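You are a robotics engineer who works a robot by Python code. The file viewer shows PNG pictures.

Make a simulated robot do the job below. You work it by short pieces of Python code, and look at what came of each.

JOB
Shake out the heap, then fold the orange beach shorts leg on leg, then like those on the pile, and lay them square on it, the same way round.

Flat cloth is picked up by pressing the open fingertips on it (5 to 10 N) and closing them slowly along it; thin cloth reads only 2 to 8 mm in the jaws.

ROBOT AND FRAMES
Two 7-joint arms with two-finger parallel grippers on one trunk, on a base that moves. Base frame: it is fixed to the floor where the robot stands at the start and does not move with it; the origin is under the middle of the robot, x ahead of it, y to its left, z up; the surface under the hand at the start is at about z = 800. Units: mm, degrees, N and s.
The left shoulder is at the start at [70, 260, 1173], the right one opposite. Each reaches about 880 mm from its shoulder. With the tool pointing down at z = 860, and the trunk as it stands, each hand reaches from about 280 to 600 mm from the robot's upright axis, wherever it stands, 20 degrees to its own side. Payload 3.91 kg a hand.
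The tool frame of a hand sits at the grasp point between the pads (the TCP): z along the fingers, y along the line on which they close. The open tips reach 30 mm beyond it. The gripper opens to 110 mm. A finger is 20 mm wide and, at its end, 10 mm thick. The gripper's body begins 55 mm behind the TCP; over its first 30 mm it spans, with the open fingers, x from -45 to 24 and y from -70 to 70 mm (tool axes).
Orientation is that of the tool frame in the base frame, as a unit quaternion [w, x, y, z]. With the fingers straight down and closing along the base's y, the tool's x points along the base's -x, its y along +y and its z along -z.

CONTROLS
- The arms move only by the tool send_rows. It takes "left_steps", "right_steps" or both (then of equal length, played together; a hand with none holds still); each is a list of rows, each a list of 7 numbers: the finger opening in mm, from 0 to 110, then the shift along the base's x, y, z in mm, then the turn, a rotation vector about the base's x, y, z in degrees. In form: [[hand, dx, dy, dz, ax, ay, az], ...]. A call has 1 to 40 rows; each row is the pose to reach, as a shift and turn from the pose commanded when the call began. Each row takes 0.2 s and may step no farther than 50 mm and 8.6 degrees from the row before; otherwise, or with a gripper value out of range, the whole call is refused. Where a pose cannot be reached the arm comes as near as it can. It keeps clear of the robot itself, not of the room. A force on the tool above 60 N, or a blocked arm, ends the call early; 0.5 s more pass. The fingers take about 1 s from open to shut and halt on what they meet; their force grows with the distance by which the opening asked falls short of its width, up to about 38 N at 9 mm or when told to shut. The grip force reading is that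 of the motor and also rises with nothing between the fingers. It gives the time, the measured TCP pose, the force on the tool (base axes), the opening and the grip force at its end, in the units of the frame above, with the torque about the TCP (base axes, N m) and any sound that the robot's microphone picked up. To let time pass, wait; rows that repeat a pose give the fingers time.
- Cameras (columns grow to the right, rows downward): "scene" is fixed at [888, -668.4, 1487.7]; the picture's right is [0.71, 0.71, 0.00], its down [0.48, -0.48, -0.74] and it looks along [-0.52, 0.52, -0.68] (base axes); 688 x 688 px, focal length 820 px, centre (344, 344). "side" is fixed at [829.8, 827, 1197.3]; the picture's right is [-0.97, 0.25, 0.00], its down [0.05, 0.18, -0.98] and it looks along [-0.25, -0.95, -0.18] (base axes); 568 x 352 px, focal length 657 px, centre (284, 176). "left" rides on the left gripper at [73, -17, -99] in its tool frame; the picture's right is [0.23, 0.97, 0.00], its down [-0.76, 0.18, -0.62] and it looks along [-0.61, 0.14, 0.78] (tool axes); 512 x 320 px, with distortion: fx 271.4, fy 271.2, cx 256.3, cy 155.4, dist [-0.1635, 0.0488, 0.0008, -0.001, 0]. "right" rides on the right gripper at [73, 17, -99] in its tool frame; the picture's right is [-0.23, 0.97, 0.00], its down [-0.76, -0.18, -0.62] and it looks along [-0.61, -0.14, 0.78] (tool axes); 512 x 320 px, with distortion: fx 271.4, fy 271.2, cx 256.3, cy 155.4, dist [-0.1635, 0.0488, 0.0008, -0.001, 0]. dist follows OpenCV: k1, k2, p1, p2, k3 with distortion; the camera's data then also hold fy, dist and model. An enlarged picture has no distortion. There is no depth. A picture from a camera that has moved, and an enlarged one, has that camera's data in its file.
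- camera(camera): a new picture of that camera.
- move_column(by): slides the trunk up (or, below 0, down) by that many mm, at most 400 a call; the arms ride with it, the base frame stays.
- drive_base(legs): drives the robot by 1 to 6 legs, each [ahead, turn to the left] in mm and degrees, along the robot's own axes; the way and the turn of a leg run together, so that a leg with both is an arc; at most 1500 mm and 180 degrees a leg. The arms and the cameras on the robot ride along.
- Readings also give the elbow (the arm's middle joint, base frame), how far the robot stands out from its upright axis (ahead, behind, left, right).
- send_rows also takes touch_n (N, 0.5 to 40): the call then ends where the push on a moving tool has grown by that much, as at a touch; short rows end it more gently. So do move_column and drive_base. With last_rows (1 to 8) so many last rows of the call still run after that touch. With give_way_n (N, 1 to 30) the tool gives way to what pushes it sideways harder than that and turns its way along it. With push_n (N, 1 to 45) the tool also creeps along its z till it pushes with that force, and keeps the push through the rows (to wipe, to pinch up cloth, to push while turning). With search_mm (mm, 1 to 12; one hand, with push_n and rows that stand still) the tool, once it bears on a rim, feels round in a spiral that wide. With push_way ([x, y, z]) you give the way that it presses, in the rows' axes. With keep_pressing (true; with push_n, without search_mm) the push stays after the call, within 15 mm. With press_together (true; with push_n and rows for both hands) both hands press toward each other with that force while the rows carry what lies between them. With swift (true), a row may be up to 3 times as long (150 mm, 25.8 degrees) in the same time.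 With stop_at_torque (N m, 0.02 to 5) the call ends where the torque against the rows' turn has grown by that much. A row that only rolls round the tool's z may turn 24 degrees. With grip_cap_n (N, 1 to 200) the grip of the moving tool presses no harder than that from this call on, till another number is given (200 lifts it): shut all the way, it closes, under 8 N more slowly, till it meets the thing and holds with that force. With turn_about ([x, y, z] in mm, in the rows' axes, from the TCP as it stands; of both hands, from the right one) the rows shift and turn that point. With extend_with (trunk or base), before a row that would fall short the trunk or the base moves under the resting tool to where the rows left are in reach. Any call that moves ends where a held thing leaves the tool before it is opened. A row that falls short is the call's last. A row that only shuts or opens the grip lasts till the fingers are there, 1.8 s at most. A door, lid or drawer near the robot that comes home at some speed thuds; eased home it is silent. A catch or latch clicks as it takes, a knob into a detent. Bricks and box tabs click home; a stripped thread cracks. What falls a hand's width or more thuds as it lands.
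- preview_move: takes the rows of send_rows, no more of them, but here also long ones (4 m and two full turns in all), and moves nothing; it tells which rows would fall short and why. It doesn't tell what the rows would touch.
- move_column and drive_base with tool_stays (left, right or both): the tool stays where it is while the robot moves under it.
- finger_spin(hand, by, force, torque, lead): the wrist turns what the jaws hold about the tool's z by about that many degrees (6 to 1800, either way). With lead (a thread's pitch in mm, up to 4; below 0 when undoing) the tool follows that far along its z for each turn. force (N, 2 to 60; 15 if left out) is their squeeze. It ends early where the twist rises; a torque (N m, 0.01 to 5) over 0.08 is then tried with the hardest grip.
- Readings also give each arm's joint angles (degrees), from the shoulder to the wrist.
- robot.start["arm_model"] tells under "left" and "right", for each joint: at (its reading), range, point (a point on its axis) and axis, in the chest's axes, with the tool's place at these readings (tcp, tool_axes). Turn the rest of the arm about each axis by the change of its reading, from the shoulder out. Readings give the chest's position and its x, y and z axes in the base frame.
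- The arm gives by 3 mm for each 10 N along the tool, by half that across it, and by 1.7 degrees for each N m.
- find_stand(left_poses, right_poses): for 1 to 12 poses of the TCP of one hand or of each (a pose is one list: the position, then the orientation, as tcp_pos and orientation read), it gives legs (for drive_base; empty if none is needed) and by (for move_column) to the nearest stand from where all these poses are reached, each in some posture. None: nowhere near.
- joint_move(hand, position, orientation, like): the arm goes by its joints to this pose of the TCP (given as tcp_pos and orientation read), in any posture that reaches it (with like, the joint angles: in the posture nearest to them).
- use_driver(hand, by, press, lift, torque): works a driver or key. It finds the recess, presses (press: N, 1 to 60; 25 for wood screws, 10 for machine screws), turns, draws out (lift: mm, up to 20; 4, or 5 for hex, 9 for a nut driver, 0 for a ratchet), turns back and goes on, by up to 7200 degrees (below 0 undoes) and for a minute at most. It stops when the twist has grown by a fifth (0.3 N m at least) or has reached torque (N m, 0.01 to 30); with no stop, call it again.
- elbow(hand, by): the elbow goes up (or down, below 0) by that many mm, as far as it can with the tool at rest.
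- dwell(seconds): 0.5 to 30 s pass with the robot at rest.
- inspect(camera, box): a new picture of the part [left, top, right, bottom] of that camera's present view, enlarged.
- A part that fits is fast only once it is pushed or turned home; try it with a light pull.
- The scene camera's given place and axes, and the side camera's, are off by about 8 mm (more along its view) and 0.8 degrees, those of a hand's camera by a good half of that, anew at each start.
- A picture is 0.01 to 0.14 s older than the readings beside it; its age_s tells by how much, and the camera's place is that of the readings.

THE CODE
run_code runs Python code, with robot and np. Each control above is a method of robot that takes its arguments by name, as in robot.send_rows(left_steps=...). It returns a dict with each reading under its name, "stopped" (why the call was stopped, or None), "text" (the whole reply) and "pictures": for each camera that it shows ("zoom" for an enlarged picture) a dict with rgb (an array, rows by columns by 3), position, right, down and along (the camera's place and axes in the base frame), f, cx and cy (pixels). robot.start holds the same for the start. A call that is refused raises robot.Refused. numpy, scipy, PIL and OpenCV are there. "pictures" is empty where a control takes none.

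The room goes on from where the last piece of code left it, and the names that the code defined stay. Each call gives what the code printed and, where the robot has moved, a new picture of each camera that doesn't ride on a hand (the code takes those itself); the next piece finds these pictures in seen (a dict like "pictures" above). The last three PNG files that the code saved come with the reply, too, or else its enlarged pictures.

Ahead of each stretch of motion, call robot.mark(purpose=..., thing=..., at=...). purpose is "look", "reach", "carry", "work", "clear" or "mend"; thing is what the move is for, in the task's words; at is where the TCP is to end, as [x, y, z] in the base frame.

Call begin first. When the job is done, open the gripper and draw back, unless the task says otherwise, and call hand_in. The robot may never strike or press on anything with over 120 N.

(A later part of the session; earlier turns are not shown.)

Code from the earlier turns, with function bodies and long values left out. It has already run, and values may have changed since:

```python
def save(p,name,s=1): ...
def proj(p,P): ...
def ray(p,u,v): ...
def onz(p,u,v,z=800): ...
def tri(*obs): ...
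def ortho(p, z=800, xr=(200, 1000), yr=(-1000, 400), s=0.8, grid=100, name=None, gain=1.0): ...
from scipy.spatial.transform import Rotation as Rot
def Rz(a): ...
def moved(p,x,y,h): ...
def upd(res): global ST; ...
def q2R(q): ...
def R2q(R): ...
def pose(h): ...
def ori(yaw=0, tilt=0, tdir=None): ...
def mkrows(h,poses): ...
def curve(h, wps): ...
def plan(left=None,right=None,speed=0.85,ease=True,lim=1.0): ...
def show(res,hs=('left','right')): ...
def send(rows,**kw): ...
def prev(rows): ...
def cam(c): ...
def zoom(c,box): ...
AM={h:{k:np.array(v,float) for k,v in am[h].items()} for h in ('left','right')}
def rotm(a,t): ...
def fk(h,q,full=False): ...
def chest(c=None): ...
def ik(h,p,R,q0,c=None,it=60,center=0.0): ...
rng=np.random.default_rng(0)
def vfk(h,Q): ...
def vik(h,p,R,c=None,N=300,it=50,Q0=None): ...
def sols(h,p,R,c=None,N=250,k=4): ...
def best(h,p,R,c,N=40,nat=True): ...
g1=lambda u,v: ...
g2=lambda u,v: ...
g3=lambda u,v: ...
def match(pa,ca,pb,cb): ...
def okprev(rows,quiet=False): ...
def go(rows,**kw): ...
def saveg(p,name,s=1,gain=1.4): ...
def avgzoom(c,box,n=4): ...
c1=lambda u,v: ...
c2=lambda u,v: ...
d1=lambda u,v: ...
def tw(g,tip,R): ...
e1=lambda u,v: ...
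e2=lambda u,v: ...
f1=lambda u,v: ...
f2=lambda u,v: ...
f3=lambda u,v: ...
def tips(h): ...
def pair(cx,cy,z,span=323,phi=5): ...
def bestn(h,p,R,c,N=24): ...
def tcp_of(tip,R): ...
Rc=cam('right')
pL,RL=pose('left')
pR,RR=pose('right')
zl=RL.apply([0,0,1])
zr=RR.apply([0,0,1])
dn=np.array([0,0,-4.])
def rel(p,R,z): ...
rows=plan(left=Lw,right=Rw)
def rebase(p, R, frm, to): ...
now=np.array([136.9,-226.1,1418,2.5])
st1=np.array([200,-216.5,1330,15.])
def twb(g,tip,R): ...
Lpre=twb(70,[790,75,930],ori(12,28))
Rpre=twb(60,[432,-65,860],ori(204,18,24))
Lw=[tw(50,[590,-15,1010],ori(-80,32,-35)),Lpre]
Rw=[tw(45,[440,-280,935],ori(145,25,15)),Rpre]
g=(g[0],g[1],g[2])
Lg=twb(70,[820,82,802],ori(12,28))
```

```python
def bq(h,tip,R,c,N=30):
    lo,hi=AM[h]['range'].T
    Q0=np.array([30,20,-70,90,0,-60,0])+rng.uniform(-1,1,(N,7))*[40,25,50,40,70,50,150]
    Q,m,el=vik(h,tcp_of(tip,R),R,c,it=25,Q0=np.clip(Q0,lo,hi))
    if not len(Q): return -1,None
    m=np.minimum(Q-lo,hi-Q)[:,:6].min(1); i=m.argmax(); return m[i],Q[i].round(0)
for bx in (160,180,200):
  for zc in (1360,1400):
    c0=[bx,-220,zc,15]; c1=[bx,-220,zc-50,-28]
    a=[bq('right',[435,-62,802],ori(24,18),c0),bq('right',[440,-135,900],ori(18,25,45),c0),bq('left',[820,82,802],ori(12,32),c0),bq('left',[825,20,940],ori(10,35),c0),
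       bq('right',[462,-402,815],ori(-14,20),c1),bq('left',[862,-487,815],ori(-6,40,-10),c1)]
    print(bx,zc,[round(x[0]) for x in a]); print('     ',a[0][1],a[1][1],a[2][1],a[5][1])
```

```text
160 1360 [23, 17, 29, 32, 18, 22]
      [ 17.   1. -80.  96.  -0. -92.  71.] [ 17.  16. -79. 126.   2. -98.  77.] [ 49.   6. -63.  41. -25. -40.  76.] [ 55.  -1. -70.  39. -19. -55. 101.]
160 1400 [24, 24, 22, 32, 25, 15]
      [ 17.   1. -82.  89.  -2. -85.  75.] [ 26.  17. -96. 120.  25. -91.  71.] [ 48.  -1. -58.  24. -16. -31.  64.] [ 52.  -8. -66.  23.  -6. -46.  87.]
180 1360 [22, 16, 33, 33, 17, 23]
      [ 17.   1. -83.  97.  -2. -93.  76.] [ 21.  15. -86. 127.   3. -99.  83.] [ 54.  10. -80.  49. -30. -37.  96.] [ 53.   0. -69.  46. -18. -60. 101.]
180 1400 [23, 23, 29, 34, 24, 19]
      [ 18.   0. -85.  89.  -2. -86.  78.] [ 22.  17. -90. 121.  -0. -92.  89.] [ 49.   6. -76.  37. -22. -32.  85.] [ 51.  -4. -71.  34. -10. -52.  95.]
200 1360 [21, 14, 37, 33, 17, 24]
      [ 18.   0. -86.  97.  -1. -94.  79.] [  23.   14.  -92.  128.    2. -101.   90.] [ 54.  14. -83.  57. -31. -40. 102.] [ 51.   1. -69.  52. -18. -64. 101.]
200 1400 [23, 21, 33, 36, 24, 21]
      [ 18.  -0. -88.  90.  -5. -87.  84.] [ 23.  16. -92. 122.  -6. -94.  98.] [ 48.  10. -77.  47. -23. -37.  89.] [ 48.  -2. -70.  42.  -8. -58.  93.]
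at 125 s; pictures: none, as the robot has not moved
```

```python
st1=np.array([200,-216.5,1418,15.])
Lpre=twb(70,[775,70,930],ori(12,30)); Rpre=twb(60,[432,-68,860],ori(204,18,24))
Lg=twb(70,[820,82,802],ori(12,32)); Rg_=twb(60,[435,-62,802],ori(204,18,24))
for td,tl,yw in [(45,28,125),(35,28,130),(55,25,125),(30,22,135)]:
    Lw=[tw(50,[590,-15,985],ori(-80,32,-35)),Lpre]
    Rw=[tw(45,[440,-290,885],ori(yw,tl,td)),Rpre]
    print(td,tl,yw); okprev(plan(left=Lw+[Lg],right=Rw+[Rg_]))
```

```text
45 28 125
26 rows: every row is in reach
35 28 130
26 rows: every row is in reach
55 25 125
26 rows: right hand would fall short: row 22, 23, 24, 25 (row 22: the arm would meet the robot's body; short by 6.0 mm and 5.0 degrees; another posture of the arm reaches the last pose; with extend_with the robot looks for a place from which the rows are in reach)
30 22 135
26 rows: every row is in reach
at 125 s; pictures: scene, side
```

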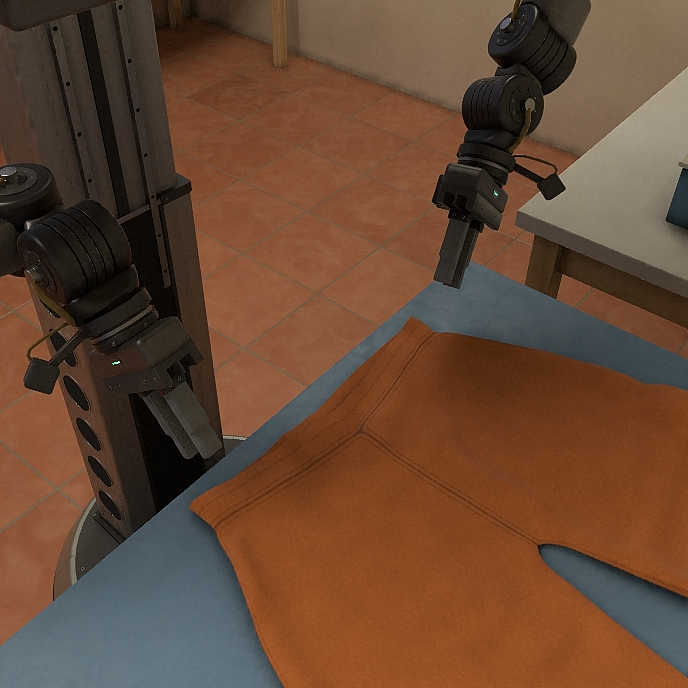

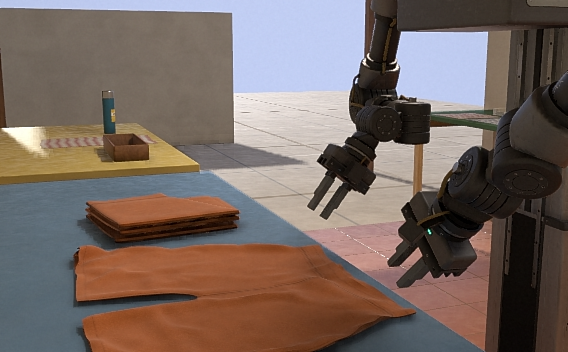

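```python
Lw=[tw(100,[625,-25,1015],ori(-68,22,-45))]
Rw=[tw(45,[440,-285,880],ori(135,28,33))]
robot.mark(purpose='reach',thing='shorts: left side seam',at=Lpre[1].tolist())
if go(plan(left=Lw,right=Rw)):
    L5=cam('left')
    ortho(L5,z=805,xr=(450,1020),yr=(-620,200),s=1.3,grid=50,name='o1.png',gain=1.2)
    uv=proj(L5,[890,-440,805]); Hz=zoom('left',[uv[0]-50,uv[1]-32,uv[0]+50,uv[1]+32]); saveg(Hz,'c1.png',2,1.2)
    ortho(Hz,z=808,xr=(700,1000),yr=(-620,-220),s=2.5,grid=50,name='o2.png',gain=1.2)
```

```text
14 rows: every row is in reach
t 129.5 stopped None
left [618.9, -17.6, 1042.2] [0.187, 0.548, 0.814, -0.034] F [-0.2, 0.7, 0.0] w 100.8 gf 0.1 q [82.0, 39.9, -107.1, 113.4, -50.4, -22.7, 85.2] el [488.0, 267.0, 1367.0]
right [429.2, -294.0, 905.3] [-0.201, 0.896, -0.371, 0.138] F [-0.2, -0.5, -0.6] w 43.2 gf 0.1 q [2.1, 25.8, -72.4, 120.1, 34.9, -72.4, -92.4] el [241.0, -621.0, 1066.0]
base [137.0, -226.1, 2.5] chest [132.5, -227.1, 1418.4]
left joints allow a turn about the tool's z of: [260.0, -90.0]
right joints allow a turn about the tool's z of: [130.0, -240.0]
at 129 s; pictures: scene, side, o1.png, c1.png, o2.png
```

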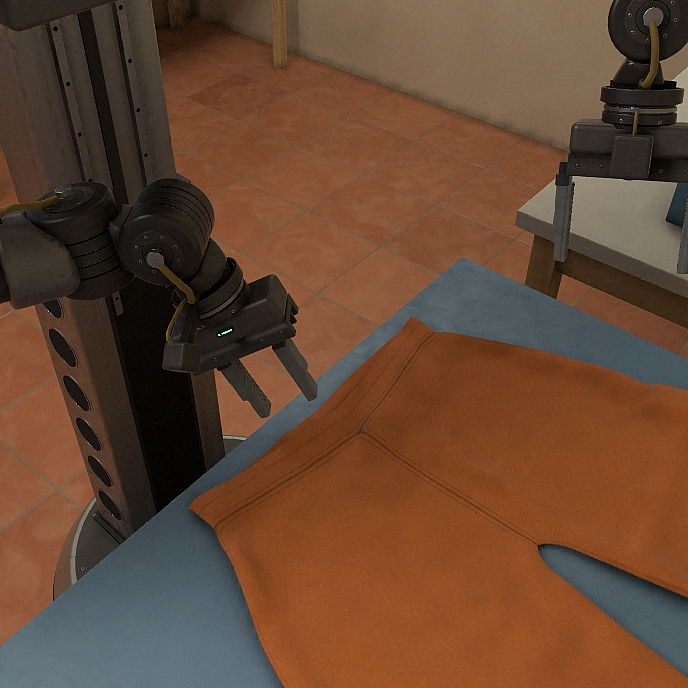

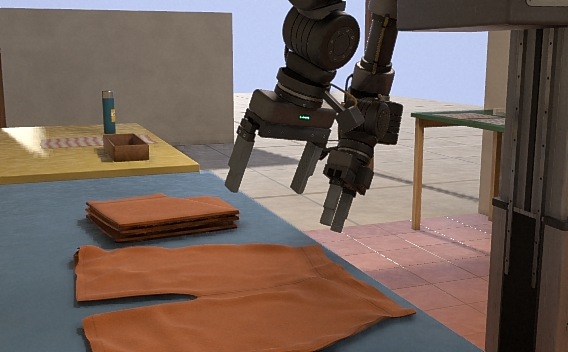

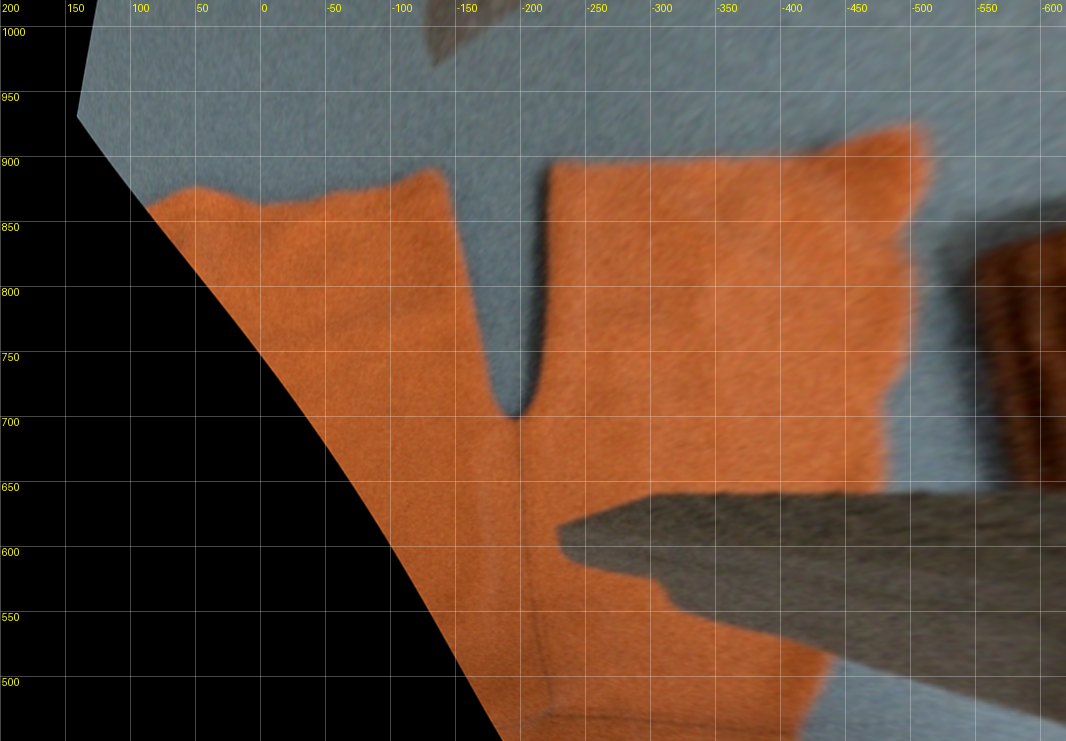

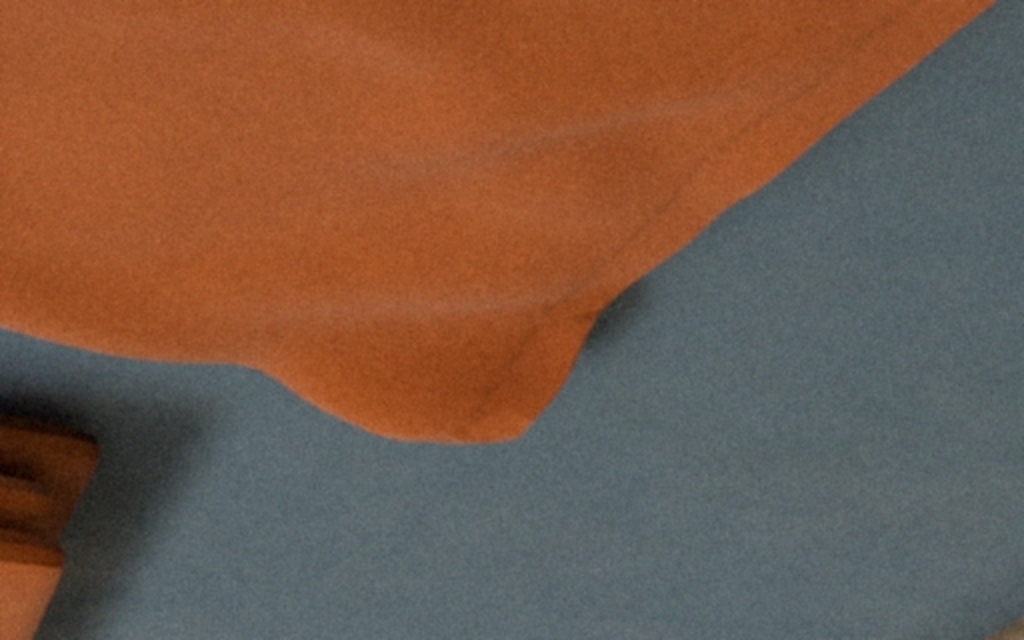

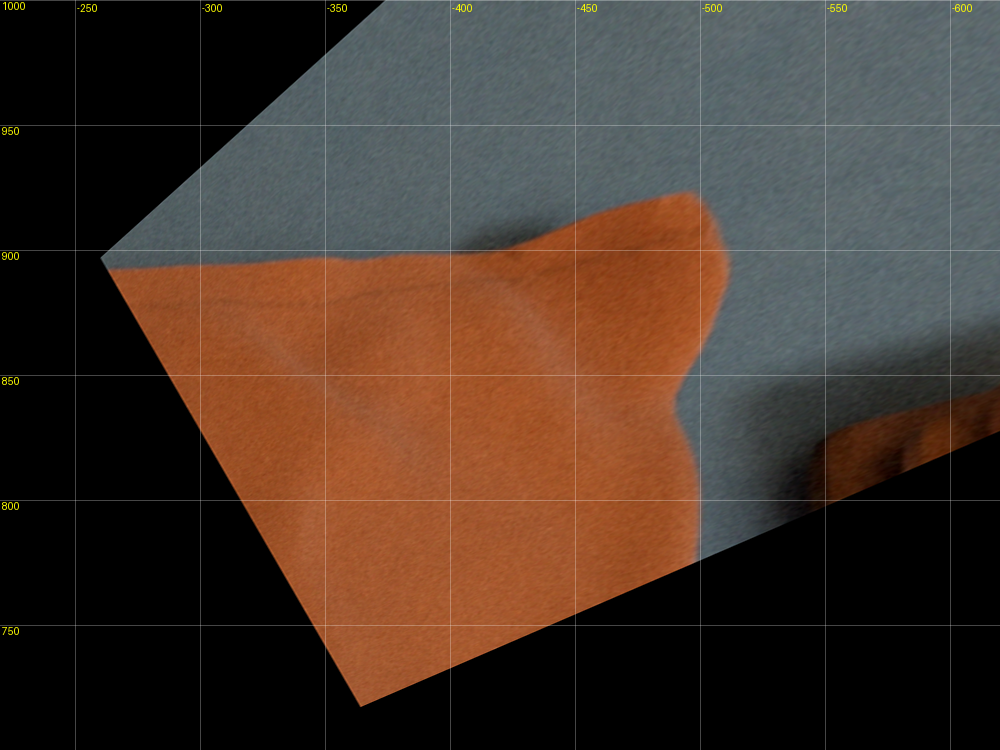

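```python
rows=plan(left=[Lpre],right=[Rpre])
robot.mark(purpose='reach',thing='shorts: left side seam',at=[761,67,956])
if go(rows):
    res=upd(robot.drive_base(legs=[[64,12.5]])); show(res)
    L6=cam('left'); R6=cam('right')
    ortho(L6,z=805,xr=(720,960),yr=(-120,200),s=3,grid=20,name='o1.png',gain=1.2)
    ortho(R6,z=805,xr=(330,530),yr=(-200,60),s=3.5,grid=20,name='o2.png',gain=1.2)
    saveg(L6,'l4.png',2,1.2)
```

```text
10 rows: every row is in reach
t 131.9 stopped None
left [744.9, -70.6, 955.4] [0.258, 0.004, 0.966, -0.001] F [0.0, 0.4, 0.0] w 69.8 gf 0.1 q [67.4, 19.2, -98.2, 79.1, -48.3, -41.1, 134.3] el [525.0, 145.0, 1273.0]
right [387.1, -132.7, 889.1] [-0.016, 0.983, 0.098, 0.157] F [0.2, -0.3, -0.2] w 58.3 gf 0.1 q [20.2, 0.1, -95.6, 97.3, 26.3, -94.6, -119.2] el [339.0, -449.0, 1062.0]
base [136.9, -226.1, 2.5] chest [132.5, -227.3, 1417.8]
left joints allow a turn about the tool's z of: [340.0, -190.0]
right joints allow a turn about the tool's z of: [110.0, -120.0]
t 133.8 stopped None
left [759.2, 67.7, 956.0] [0.257, -0.105, 0.96, 0.027] F [-0.1, 0.3, -0.3] w 69.8 gf 0.1 q [67.3, 19.1, -97.9, 78.9, -48.6, -41.2, 134.7] el [499.0, 230.0, 1272.0]
right [422.7, -70.2, 889.4] [-0.033, 0.966, 0.204, 0.154] F [-0.2, -0.6, -0.3] w 58.3 gf 0.0 q [20.2, 0.1, -95.6, 97.3, 26.3, -94.6, -119.1] el [446.0, -389.0, 1062.0]
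base [197.5, -219.8, 14.6] chest [195.1, -218.2, 1417.8]
at 134 s; pictures: scene, side, o1.png, o2.png, l4.png
```

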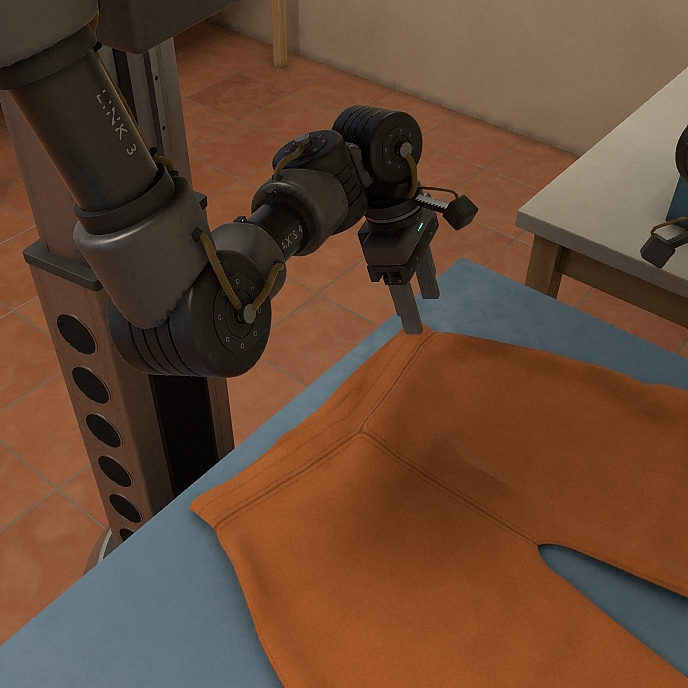

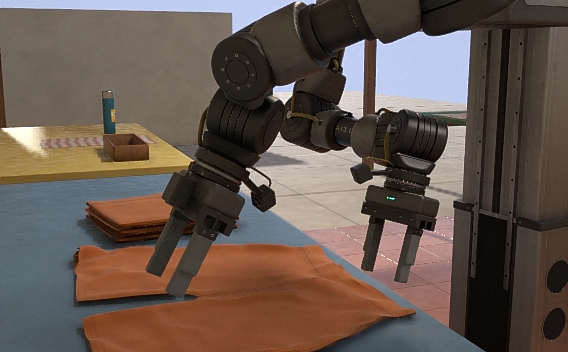

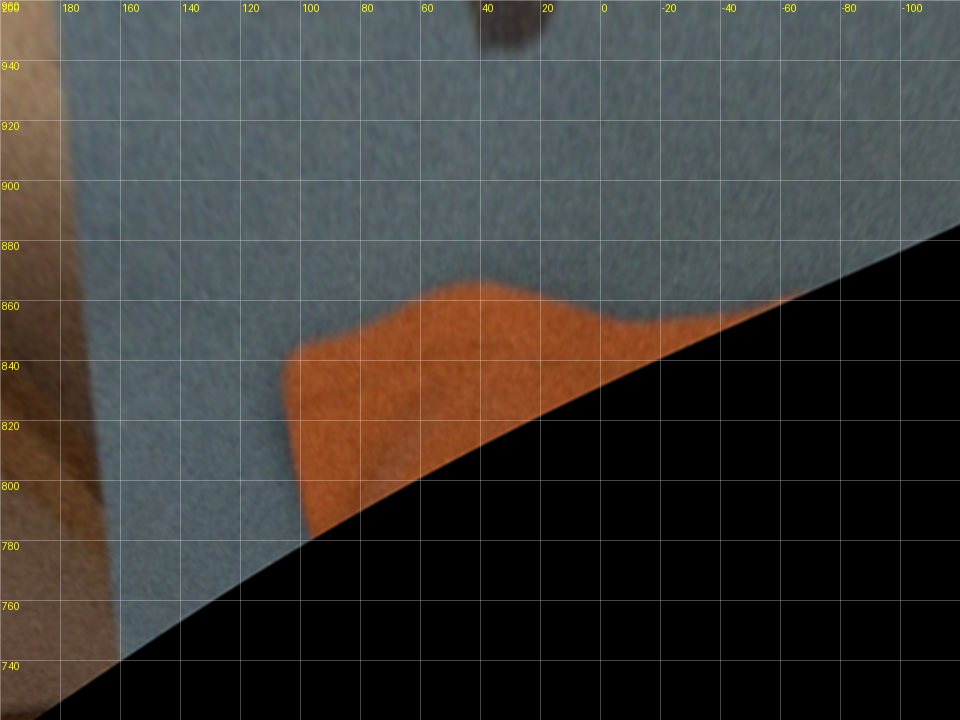

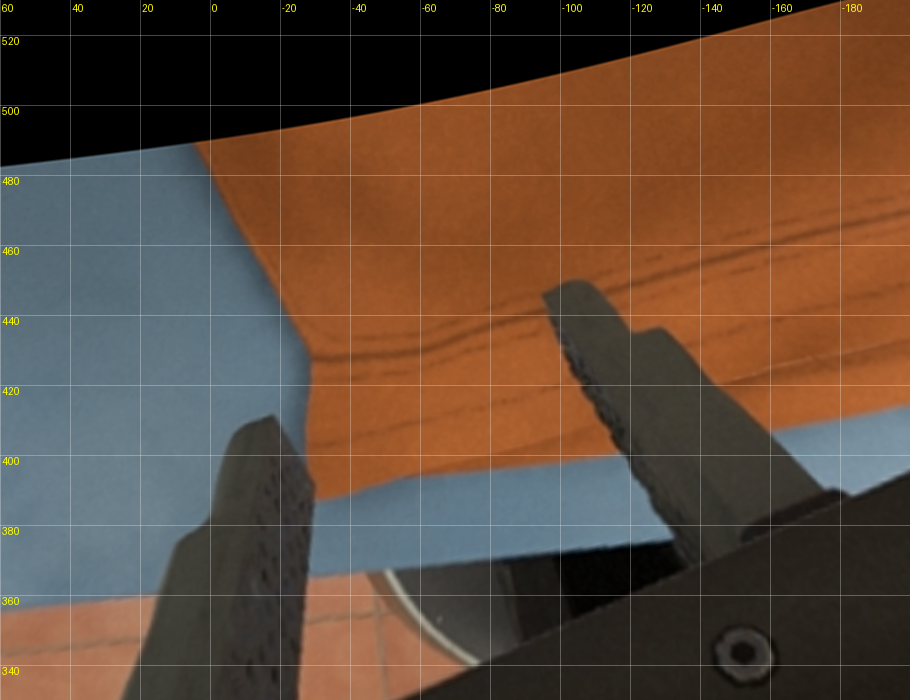

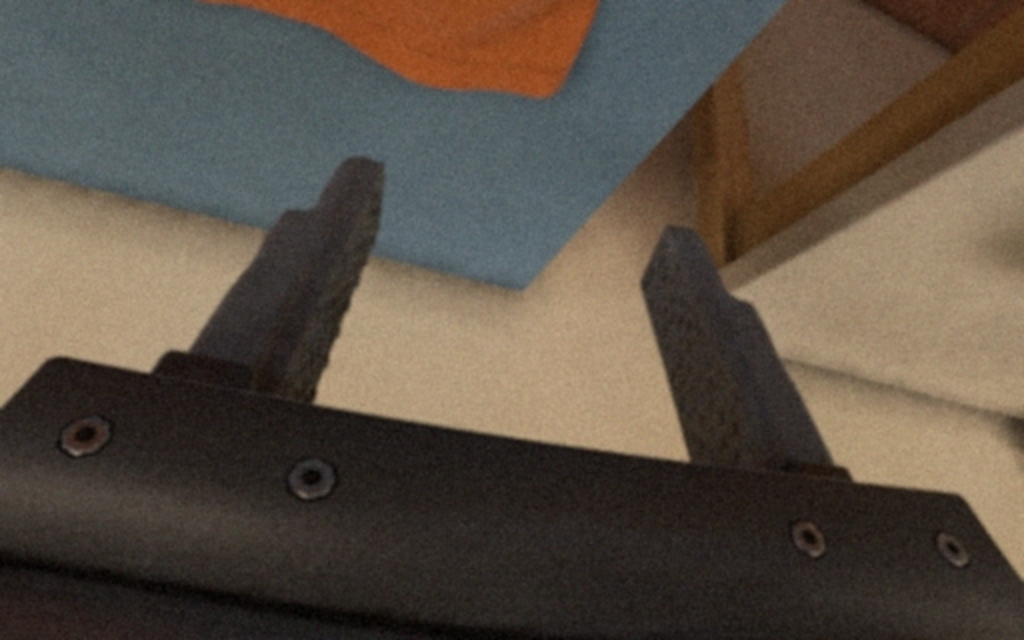

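```python
SCOFF=np.array([2,16,0.])
def scn(box=None):
    p=dict(cam('scene') if box is None else zoom('scene',box)); p['position']=np.array(p['position'])+SCOFF; return p
def hv(a): return np.array([np.cos(np.radians(a)),np.sin(np.radians(a)),0])
def lean(R,head,deg): return Rot.from_rotvec(hv(head)*np.radians(deg))*R   # +deg lowers the right finger
RLg=lean(ori(10,30),10,-2.5); RRg=lean(ori(194,17,14),14,-2.5)
EL=np.array([801,99,0.]); ER=np.array([425,-29,0.])
TL=EL-13*hv(100)+[0,0,800+5+8]; TR=ER-13*hv(104)+[0,0,800+3+8]
rows=plan(left=[tw(56,TL+[-8,-3,45],RLg),tw(50,TL,RLg)],right=[tw(54,TR+[0,0,28],RRg),tw(50,TR,RRg)],speed=0.55)
robot.mark(purpose='reach',thing='shorts: left side seam',at=tcp_of(TL,RLg).tolist())
if go(rows):
    saveg(cam('left'),'l4.png',2,1.3); saveg(cam('right'),'r4.png',2,1.3)
```

```text
5 rows: every row is in reach
t 136.3 stopped None
left [788.5, 85.1, 838.7] [0.26, -0.089, 0.962, 0.002] F [0.0, 0.5, -0.2] w 49.0 gf 0.1 q [58.0, 10.7, -105.3, 48.5, -25.2, -23.5, 116.0] el [491.0, 172.0, 1211.0]
right [419.5, -42.2, 839.5] [0.002, 0.981, 0.126, 0.15] F [0.3, -0.2, 0.0] w 51.1 gf 0.0 q [16.9, -6.7, -90.8, 80.3, 14.2, -89.5, -103.6] el [415.0, -351.0, 1062.0]
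base [197.5, -219.8, 14.7] chest [196.0, -217.5, 1418.0]
left joints allow a turn about the tool's z of: [320.0, -180.0]
right joints allow a turn about the tool's z of: [0.0, -30.0]
at 136 s; pictures: scene, side, l4.png, r4.png
```

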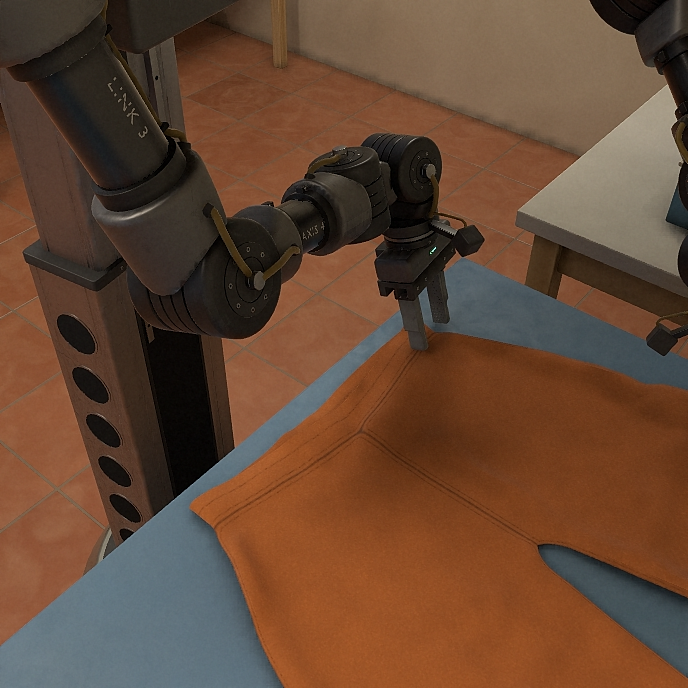

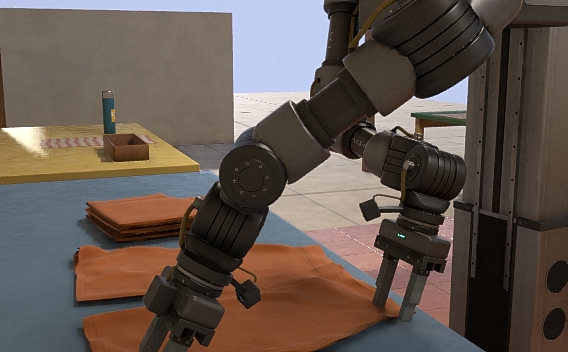

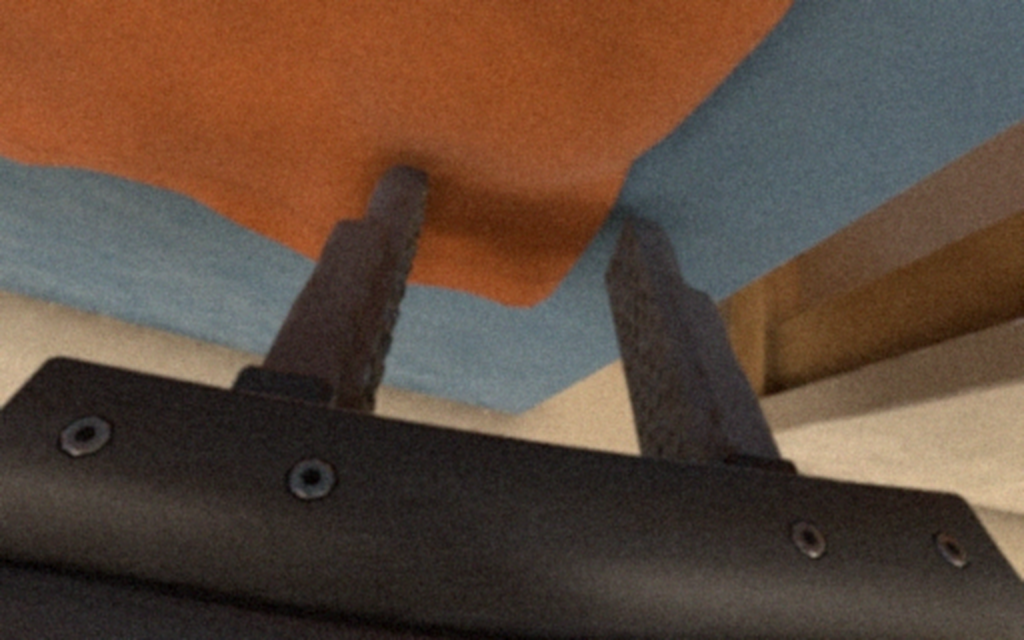

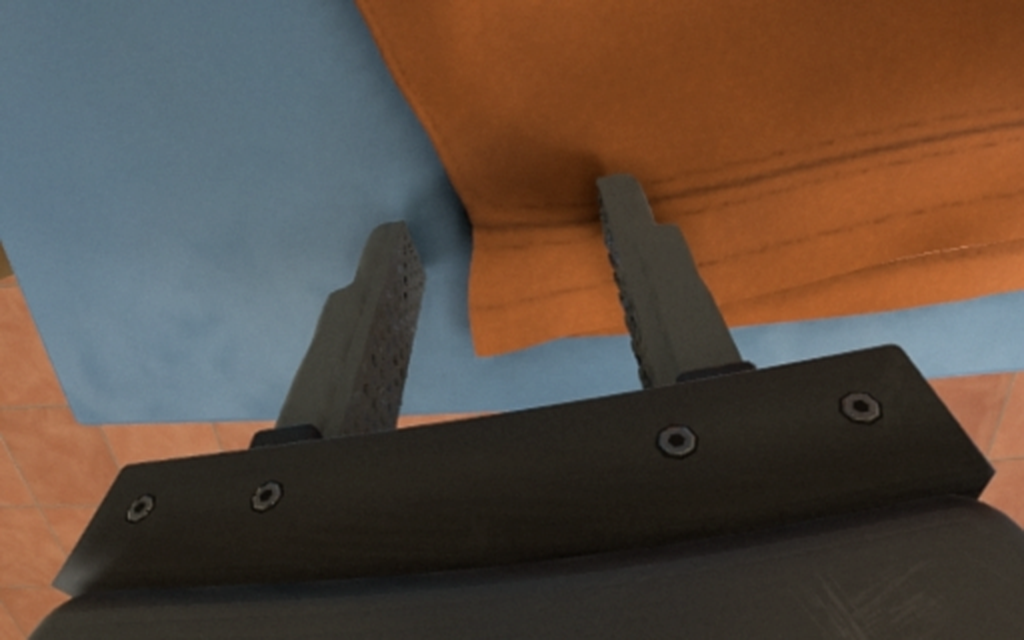

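```python
nL=-hv(100); nR=-hv(104)
def pinch_rows(n,w0,pre=4,dz=-4):
    rows=[[w0,0,0,dz,0,0,0]]*pre
    for w in list(np.arange(w0-8,5,-8))+[0,0]:
        s=(w0-max(w,5))/2*0.8
        rows.append([float(w),float(n[0]*s),float(n[1]*s),dz,0,0,0])
    return rows
rows={'left_steps':pinch_rows(nL,50),'right_steps':pinch_rows(nR,50)}
robot.mark(purpose='reach',thing='shorts: pinch the left side seam',at=(pose('left')[0]+nL*18+[0,0,-8]).tolist())
if go(rows,push_n=6,push_way=[0,0,-1]):
    print(tips('left'),tips('right'))
    saveg(cam('left'),'l4.png',2,1.3); saveg(cam('right'),'r4.png',2,1.3)
```

```text
11 rows: every row is in reach
t 138.8 stopped None
left [791.8, 68.6, 833.3] [0.26, -0.091, 0.961, 0.003] F [-0.6, 2.5, 7.2] w 8.3 gf 28.6 q [56.9, 7.7, -104.3, 44.6, -25.3, -23.4, 115.1] el [494.0, 152.0, 1205.0]
right [422.6, -58.8, 835.7] [-0.001, 0.981, 0.124, 0.152] F [-0.5, 1.4, 5.5] w 6.5 gf 18.4 q [16.9, -4.0, -91.1, 82.9, 14.0, -89.1, -102.9] el [420.0, -368.0, 1059.0]
base [197.5, -219.8, 14.7] chest [194.3, -217.6, 1418.1]
left joints allow a turn about the tool's z of: [320.0, -180.0]
right joints allow a turn about the tool's z of: [60.0, -110.0]
[806.7840456   70.19351858 807.35893071] [431.53175946 -57.61126092 807.08513372]
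at 139 s; pictures: scene, side, l4.png, r4.png
```

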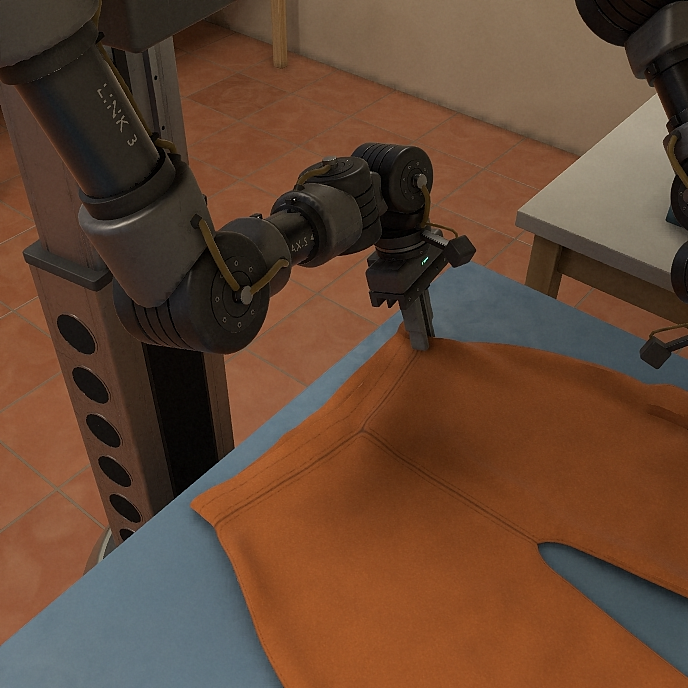

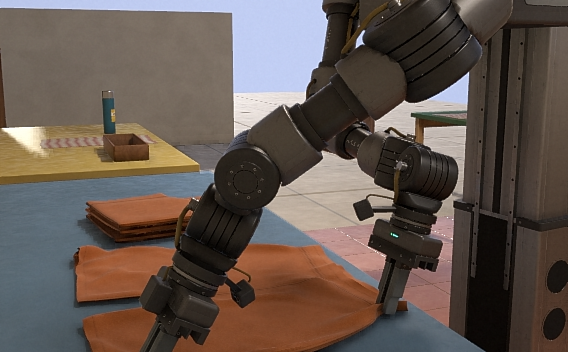

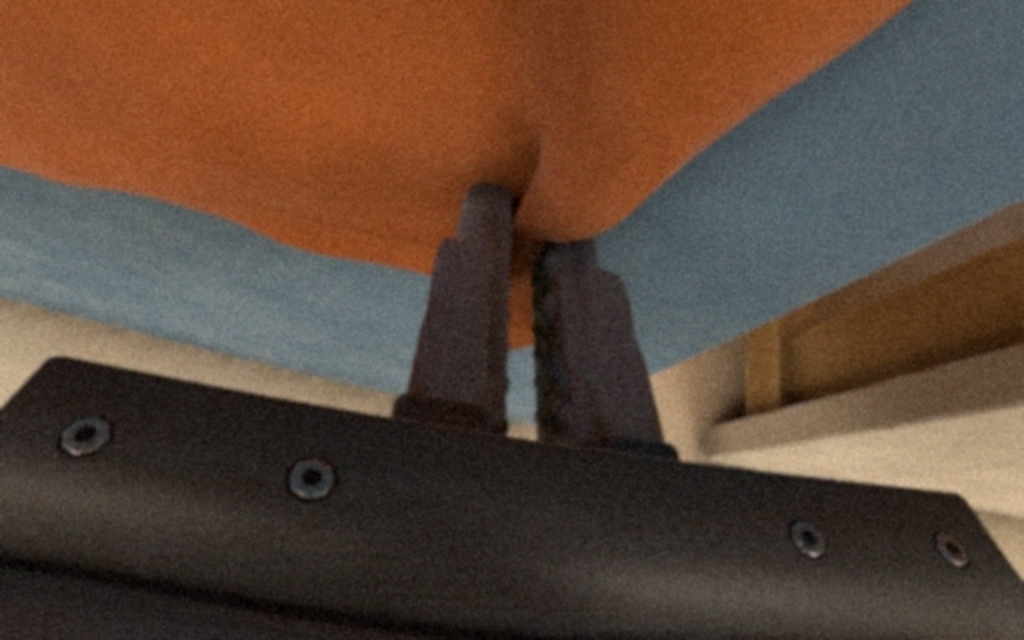

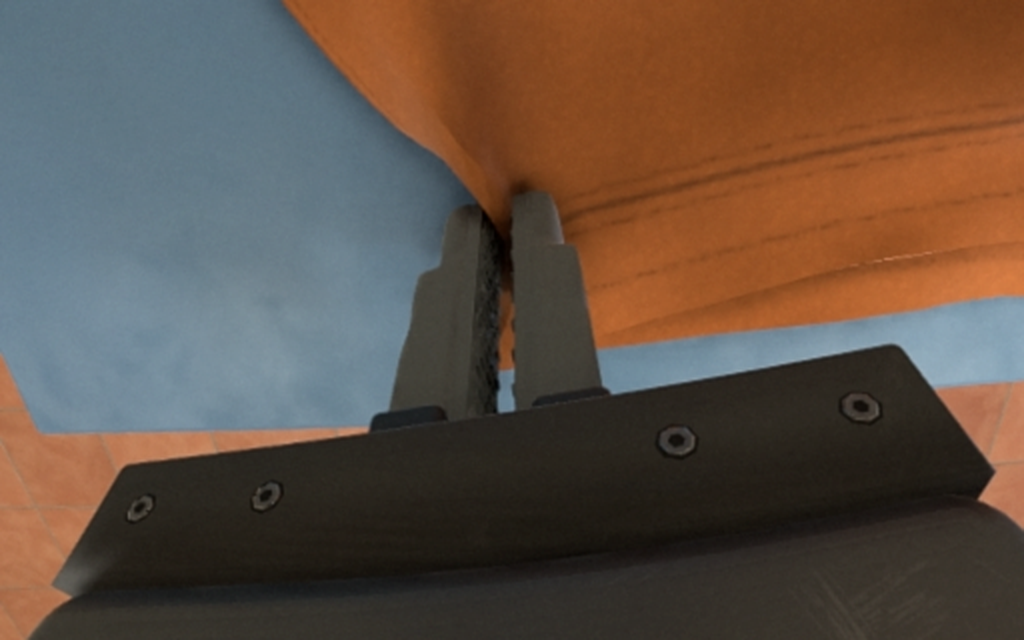

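```python
AX0=np.array([476,-214,0.]); AXa=4.3
def sl(p): d=np.array(p,float)-AX0; return d@hv(AXa), d@hv(AXa+90)
def at(l,s,h): return AX0+l*hv(AXa)+s*hv(AXa+90)+[0,0,800+h]
lL,sL=sl(tips('left')); lR,sR=sl(tips('right')); print(lL,sL,lR,sR)
Lw=[tw(0,at(lL,sL-18,55),ori(13,31)),tw(0,at(lL-8,190,135),ori(19,34))]
Rw=[tw(0,at(lR,sR-20,48),ori(196,19,20)),tw(0,at(lR-2,80,108),ori(200,23,32))]
rows=plan(left=Lw,right=Rw,speed=0.5)
robot.mark(purpose='work',thing='shorts: fold leg on leg',at=Lw[-1][1].tolist())
if go(rows):
    saveg(cam('left'),'l4.png',2,1.3); saveg(cam('right'),'r4.png',2,1.3)
```

```text
351.161400878072 258.5917851808436 -32.6172398356467 159.2826977230086
6 rows: every row is in reach
t 140.6 stopped None
left [788.1, -4.8, 957.5] [0.286, -0.157, 0.944, 0.048] F [-0.3, 0.3, -0.7] w 7.2 gf 24.8 q [63.4, 7.2, -91.3, 68.8, -51.9, -51.2, 138.4] el [520.0, 154.0, 1247.0]
right [427.8, -144.3, 933.4] [-0.07, 0.966, 0.17, 0.181] F [0.7, 0.0, -0.7] w 4.3 gf 37.7 q [27.6, 12.2, -102.4, 118.1, 12.9, -99.0, -94.2] el [506.0, -457.0, 1082.0]
base [197.5, -219.9, 14.7] chest [196.2, -217.4, 1418.0]
left joints allow a turn about the tool's z of: [350.0, -170.0]
right joints allow a turn about the tool's z of: [290.0, -90.0]
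at 141 s; pictures: scene, side, l4.png, r4.png
```

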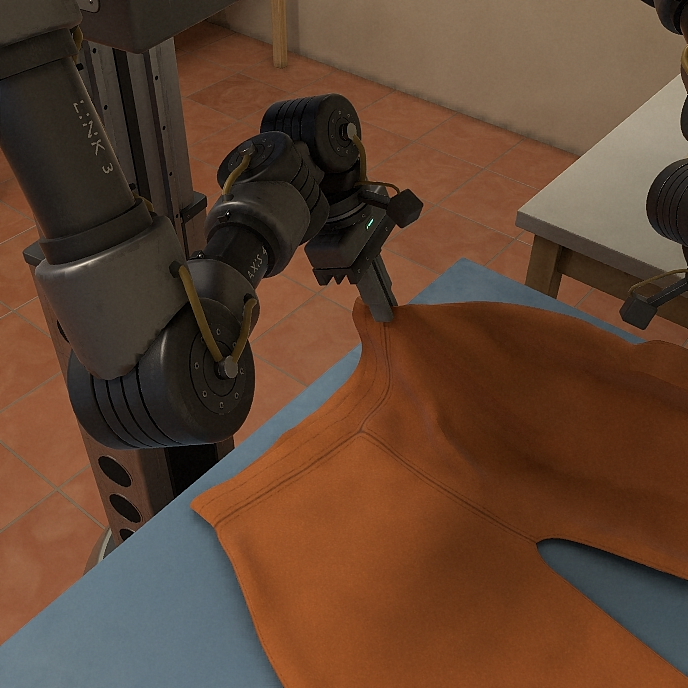

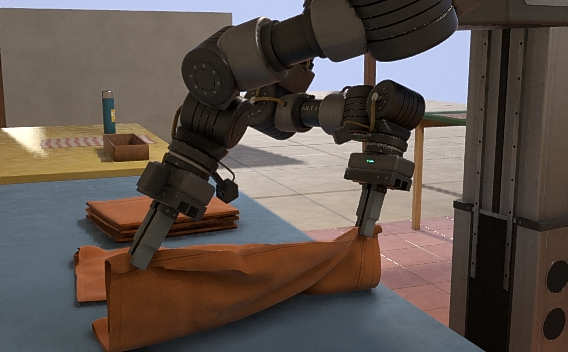

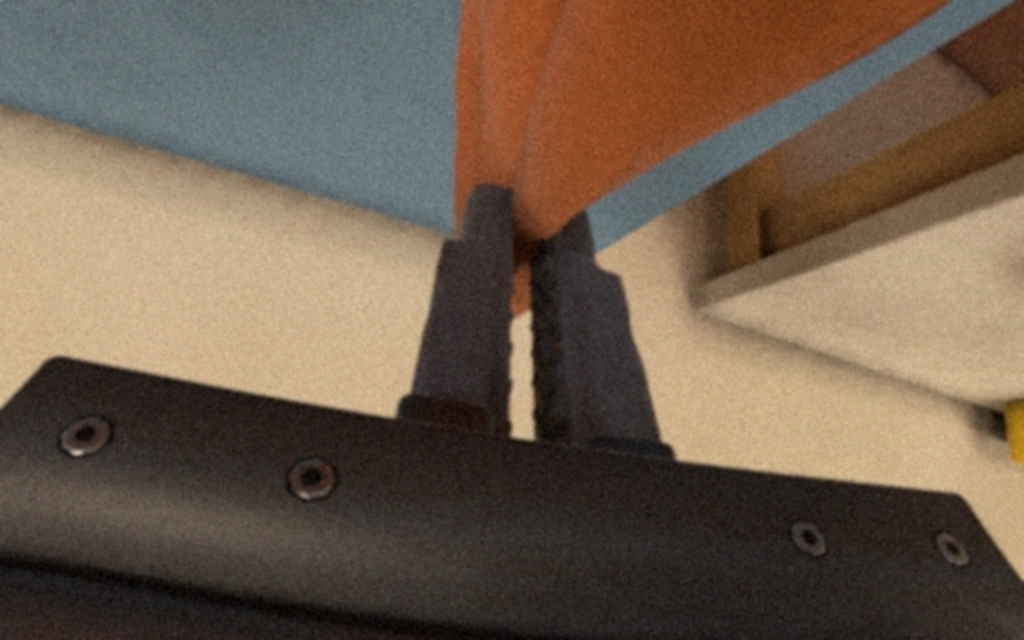

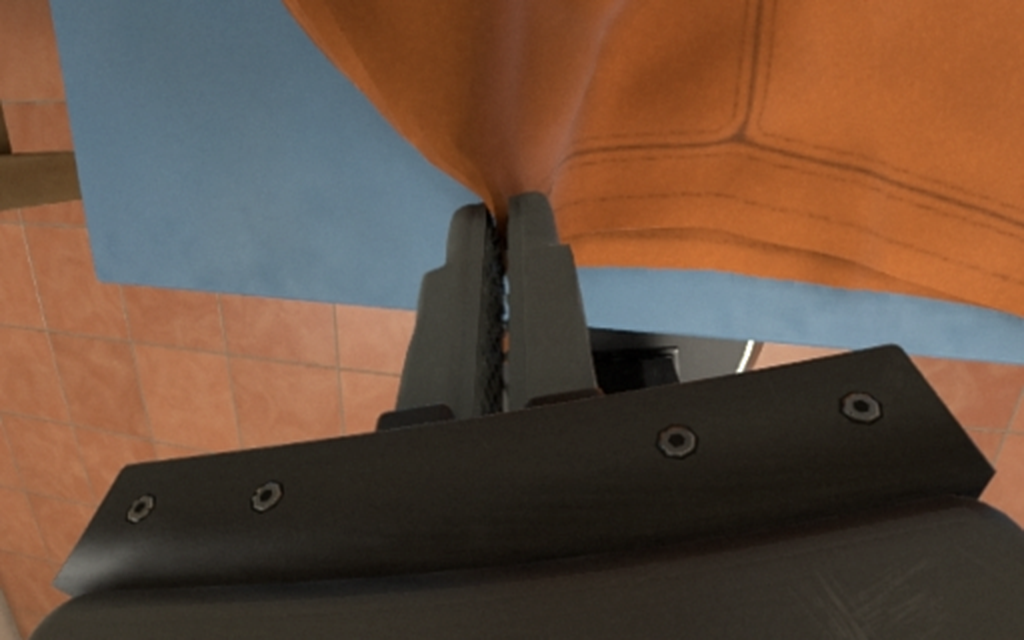

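```python
robot.mark(purpose='work',thing='shorts: fold leg on leg',at=[806,-385,957])
res=upd(robot.drive_base(legs=[[0,-35]])); show(res)
print(sl(tips('left')),sl(tips('right')))
saveg(cam('left'),'l4.png',2,1.3); R7=cam('right'); saveg(R7,'r4.png',2,1.3)
saveg(zoom('side',[30,170,430,352]),'c2.png',2.2,1.3)
```

```text
t 143.4 stopped None
left [802.1, -386.6, 957.6] [0.287, 0.136, 0.947, -0.041] F [0.0, 0.4, -0.5] w 7.6 gf 25.0 q [63.3, 7.1, -91.2, 68.7, -51.8, -51.2, 138.2] el [675.0, -101.0, 1247.0]
right [427.1, -291.5, 932.7] [-0.013, 0.972, -0.133, 0.194] F [0.6, -0.1, -0.9] w 4.0 gf 38.0 q [27.7, 12.2, -102.7, 117.9, 12.8, -98.8, -93.7] el [312.0, -592.0, 1082.0]
base [196.7, -218.1, -20.8] chest [196.0, -218.3, 1418.0]
(np.float64(327.8283504341492), np.float64(-202.42450537503464)) (np.float64(-43.249902070232636), np.float64(-75.2587612234742))
at 143 s; pictures: scene, side, l4.png, r4.png, c2.png
```

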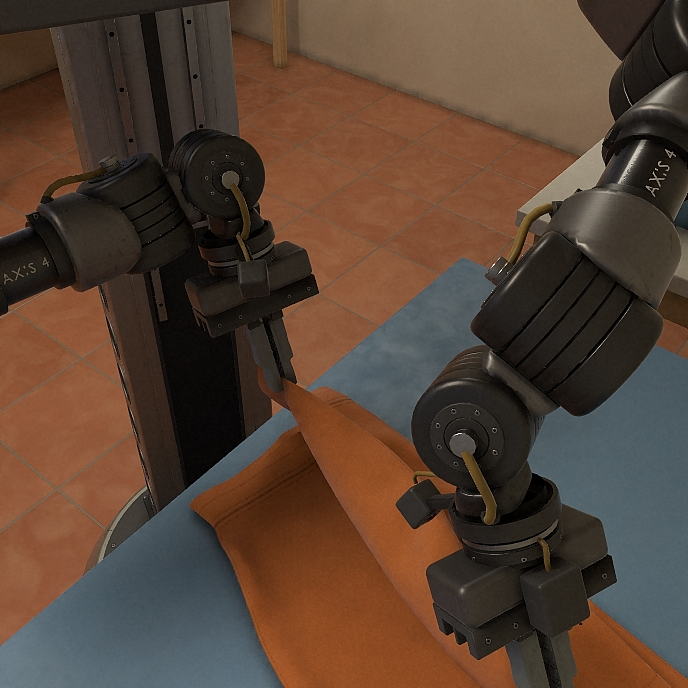

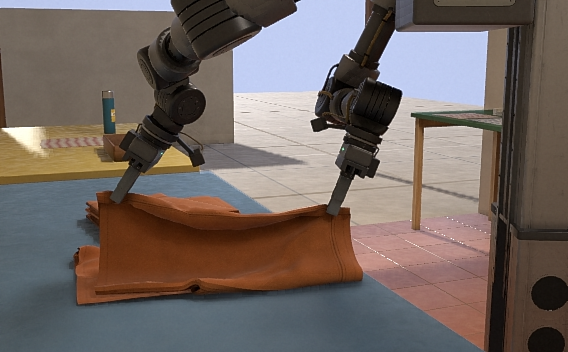

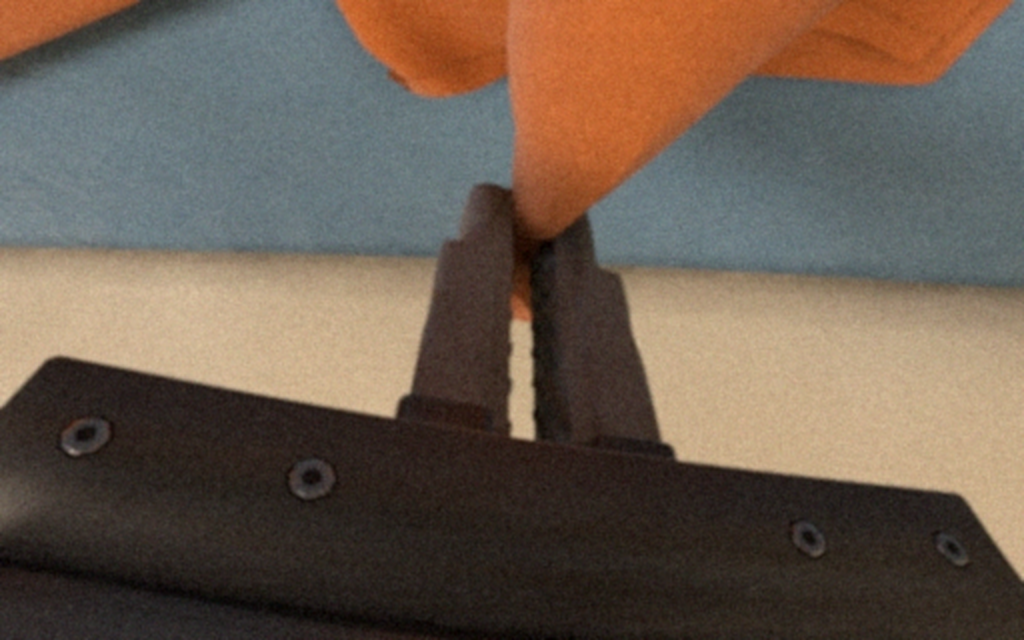

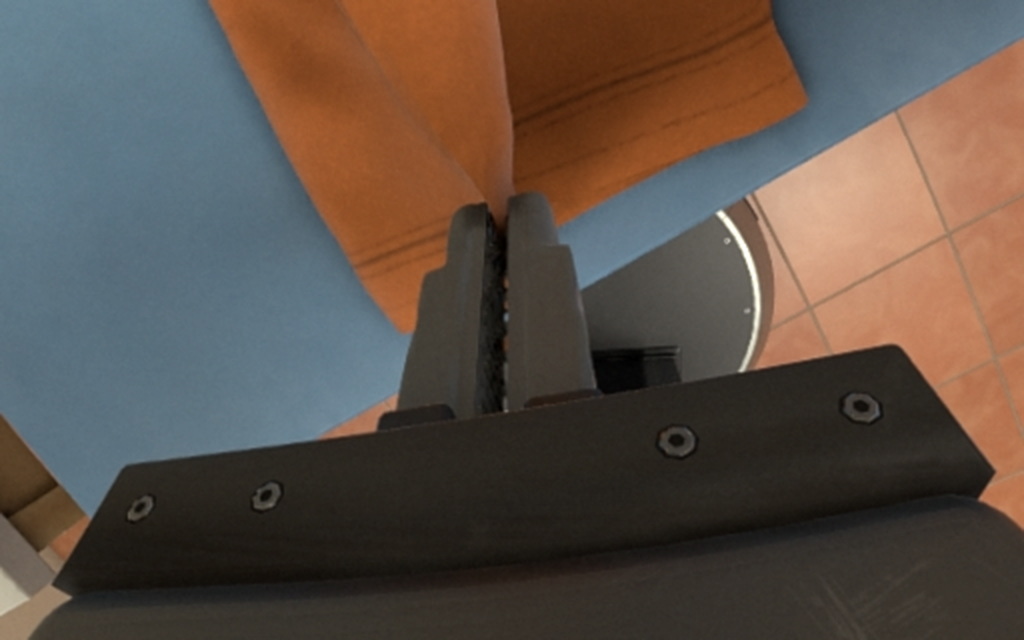

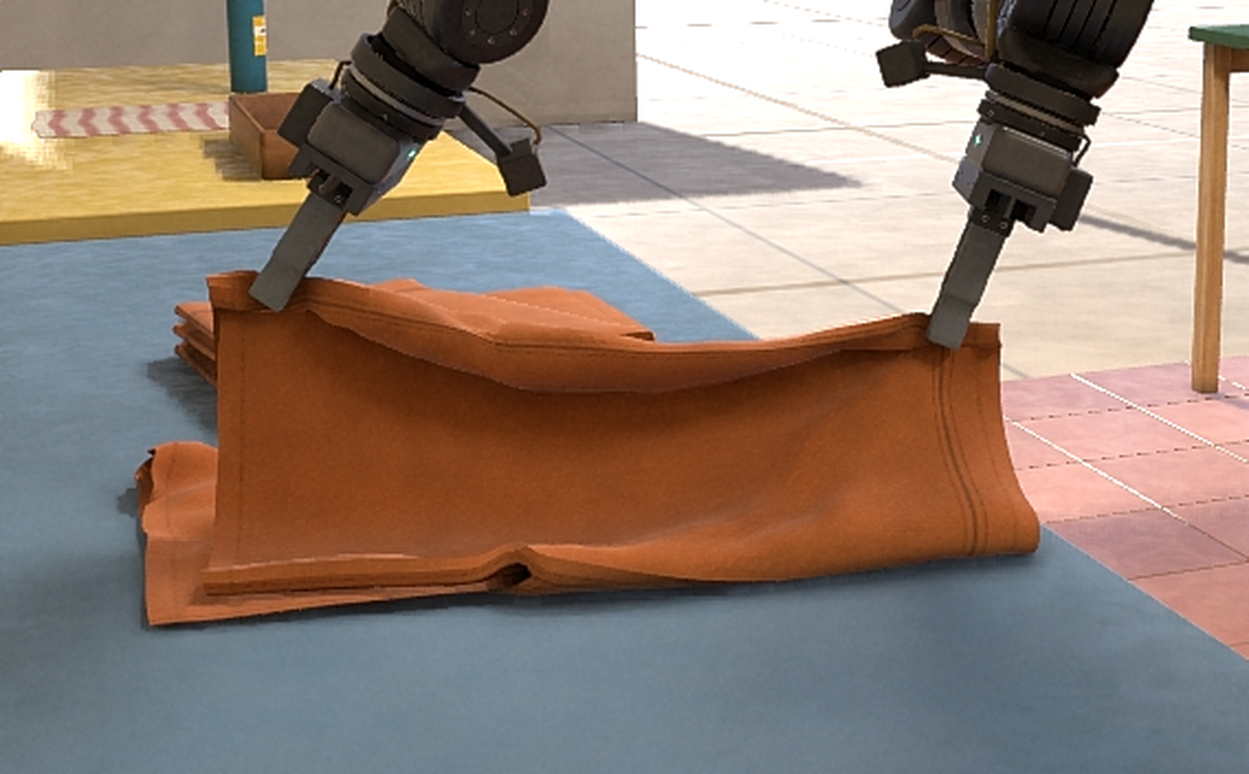

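```python
Sz=zoom('side',[60,235,240,320]); saveg(Sz,'c2.png',2.2,1.3)
Lz=cam('left'); ortho(Lz,z=808,xr=(780,980),yr=(-560,-160),s=2.5,grid=20,name='o1.png',gain=1.2)
Sc=scn(); ortho(Sc,z=808,xr=(380,900),yr=(-560,-100),s=2,grid=50,name='o2.png',gain=1.3)
```

```text
at 143 s; pictures: c2.png, o1.png, o2.png
```

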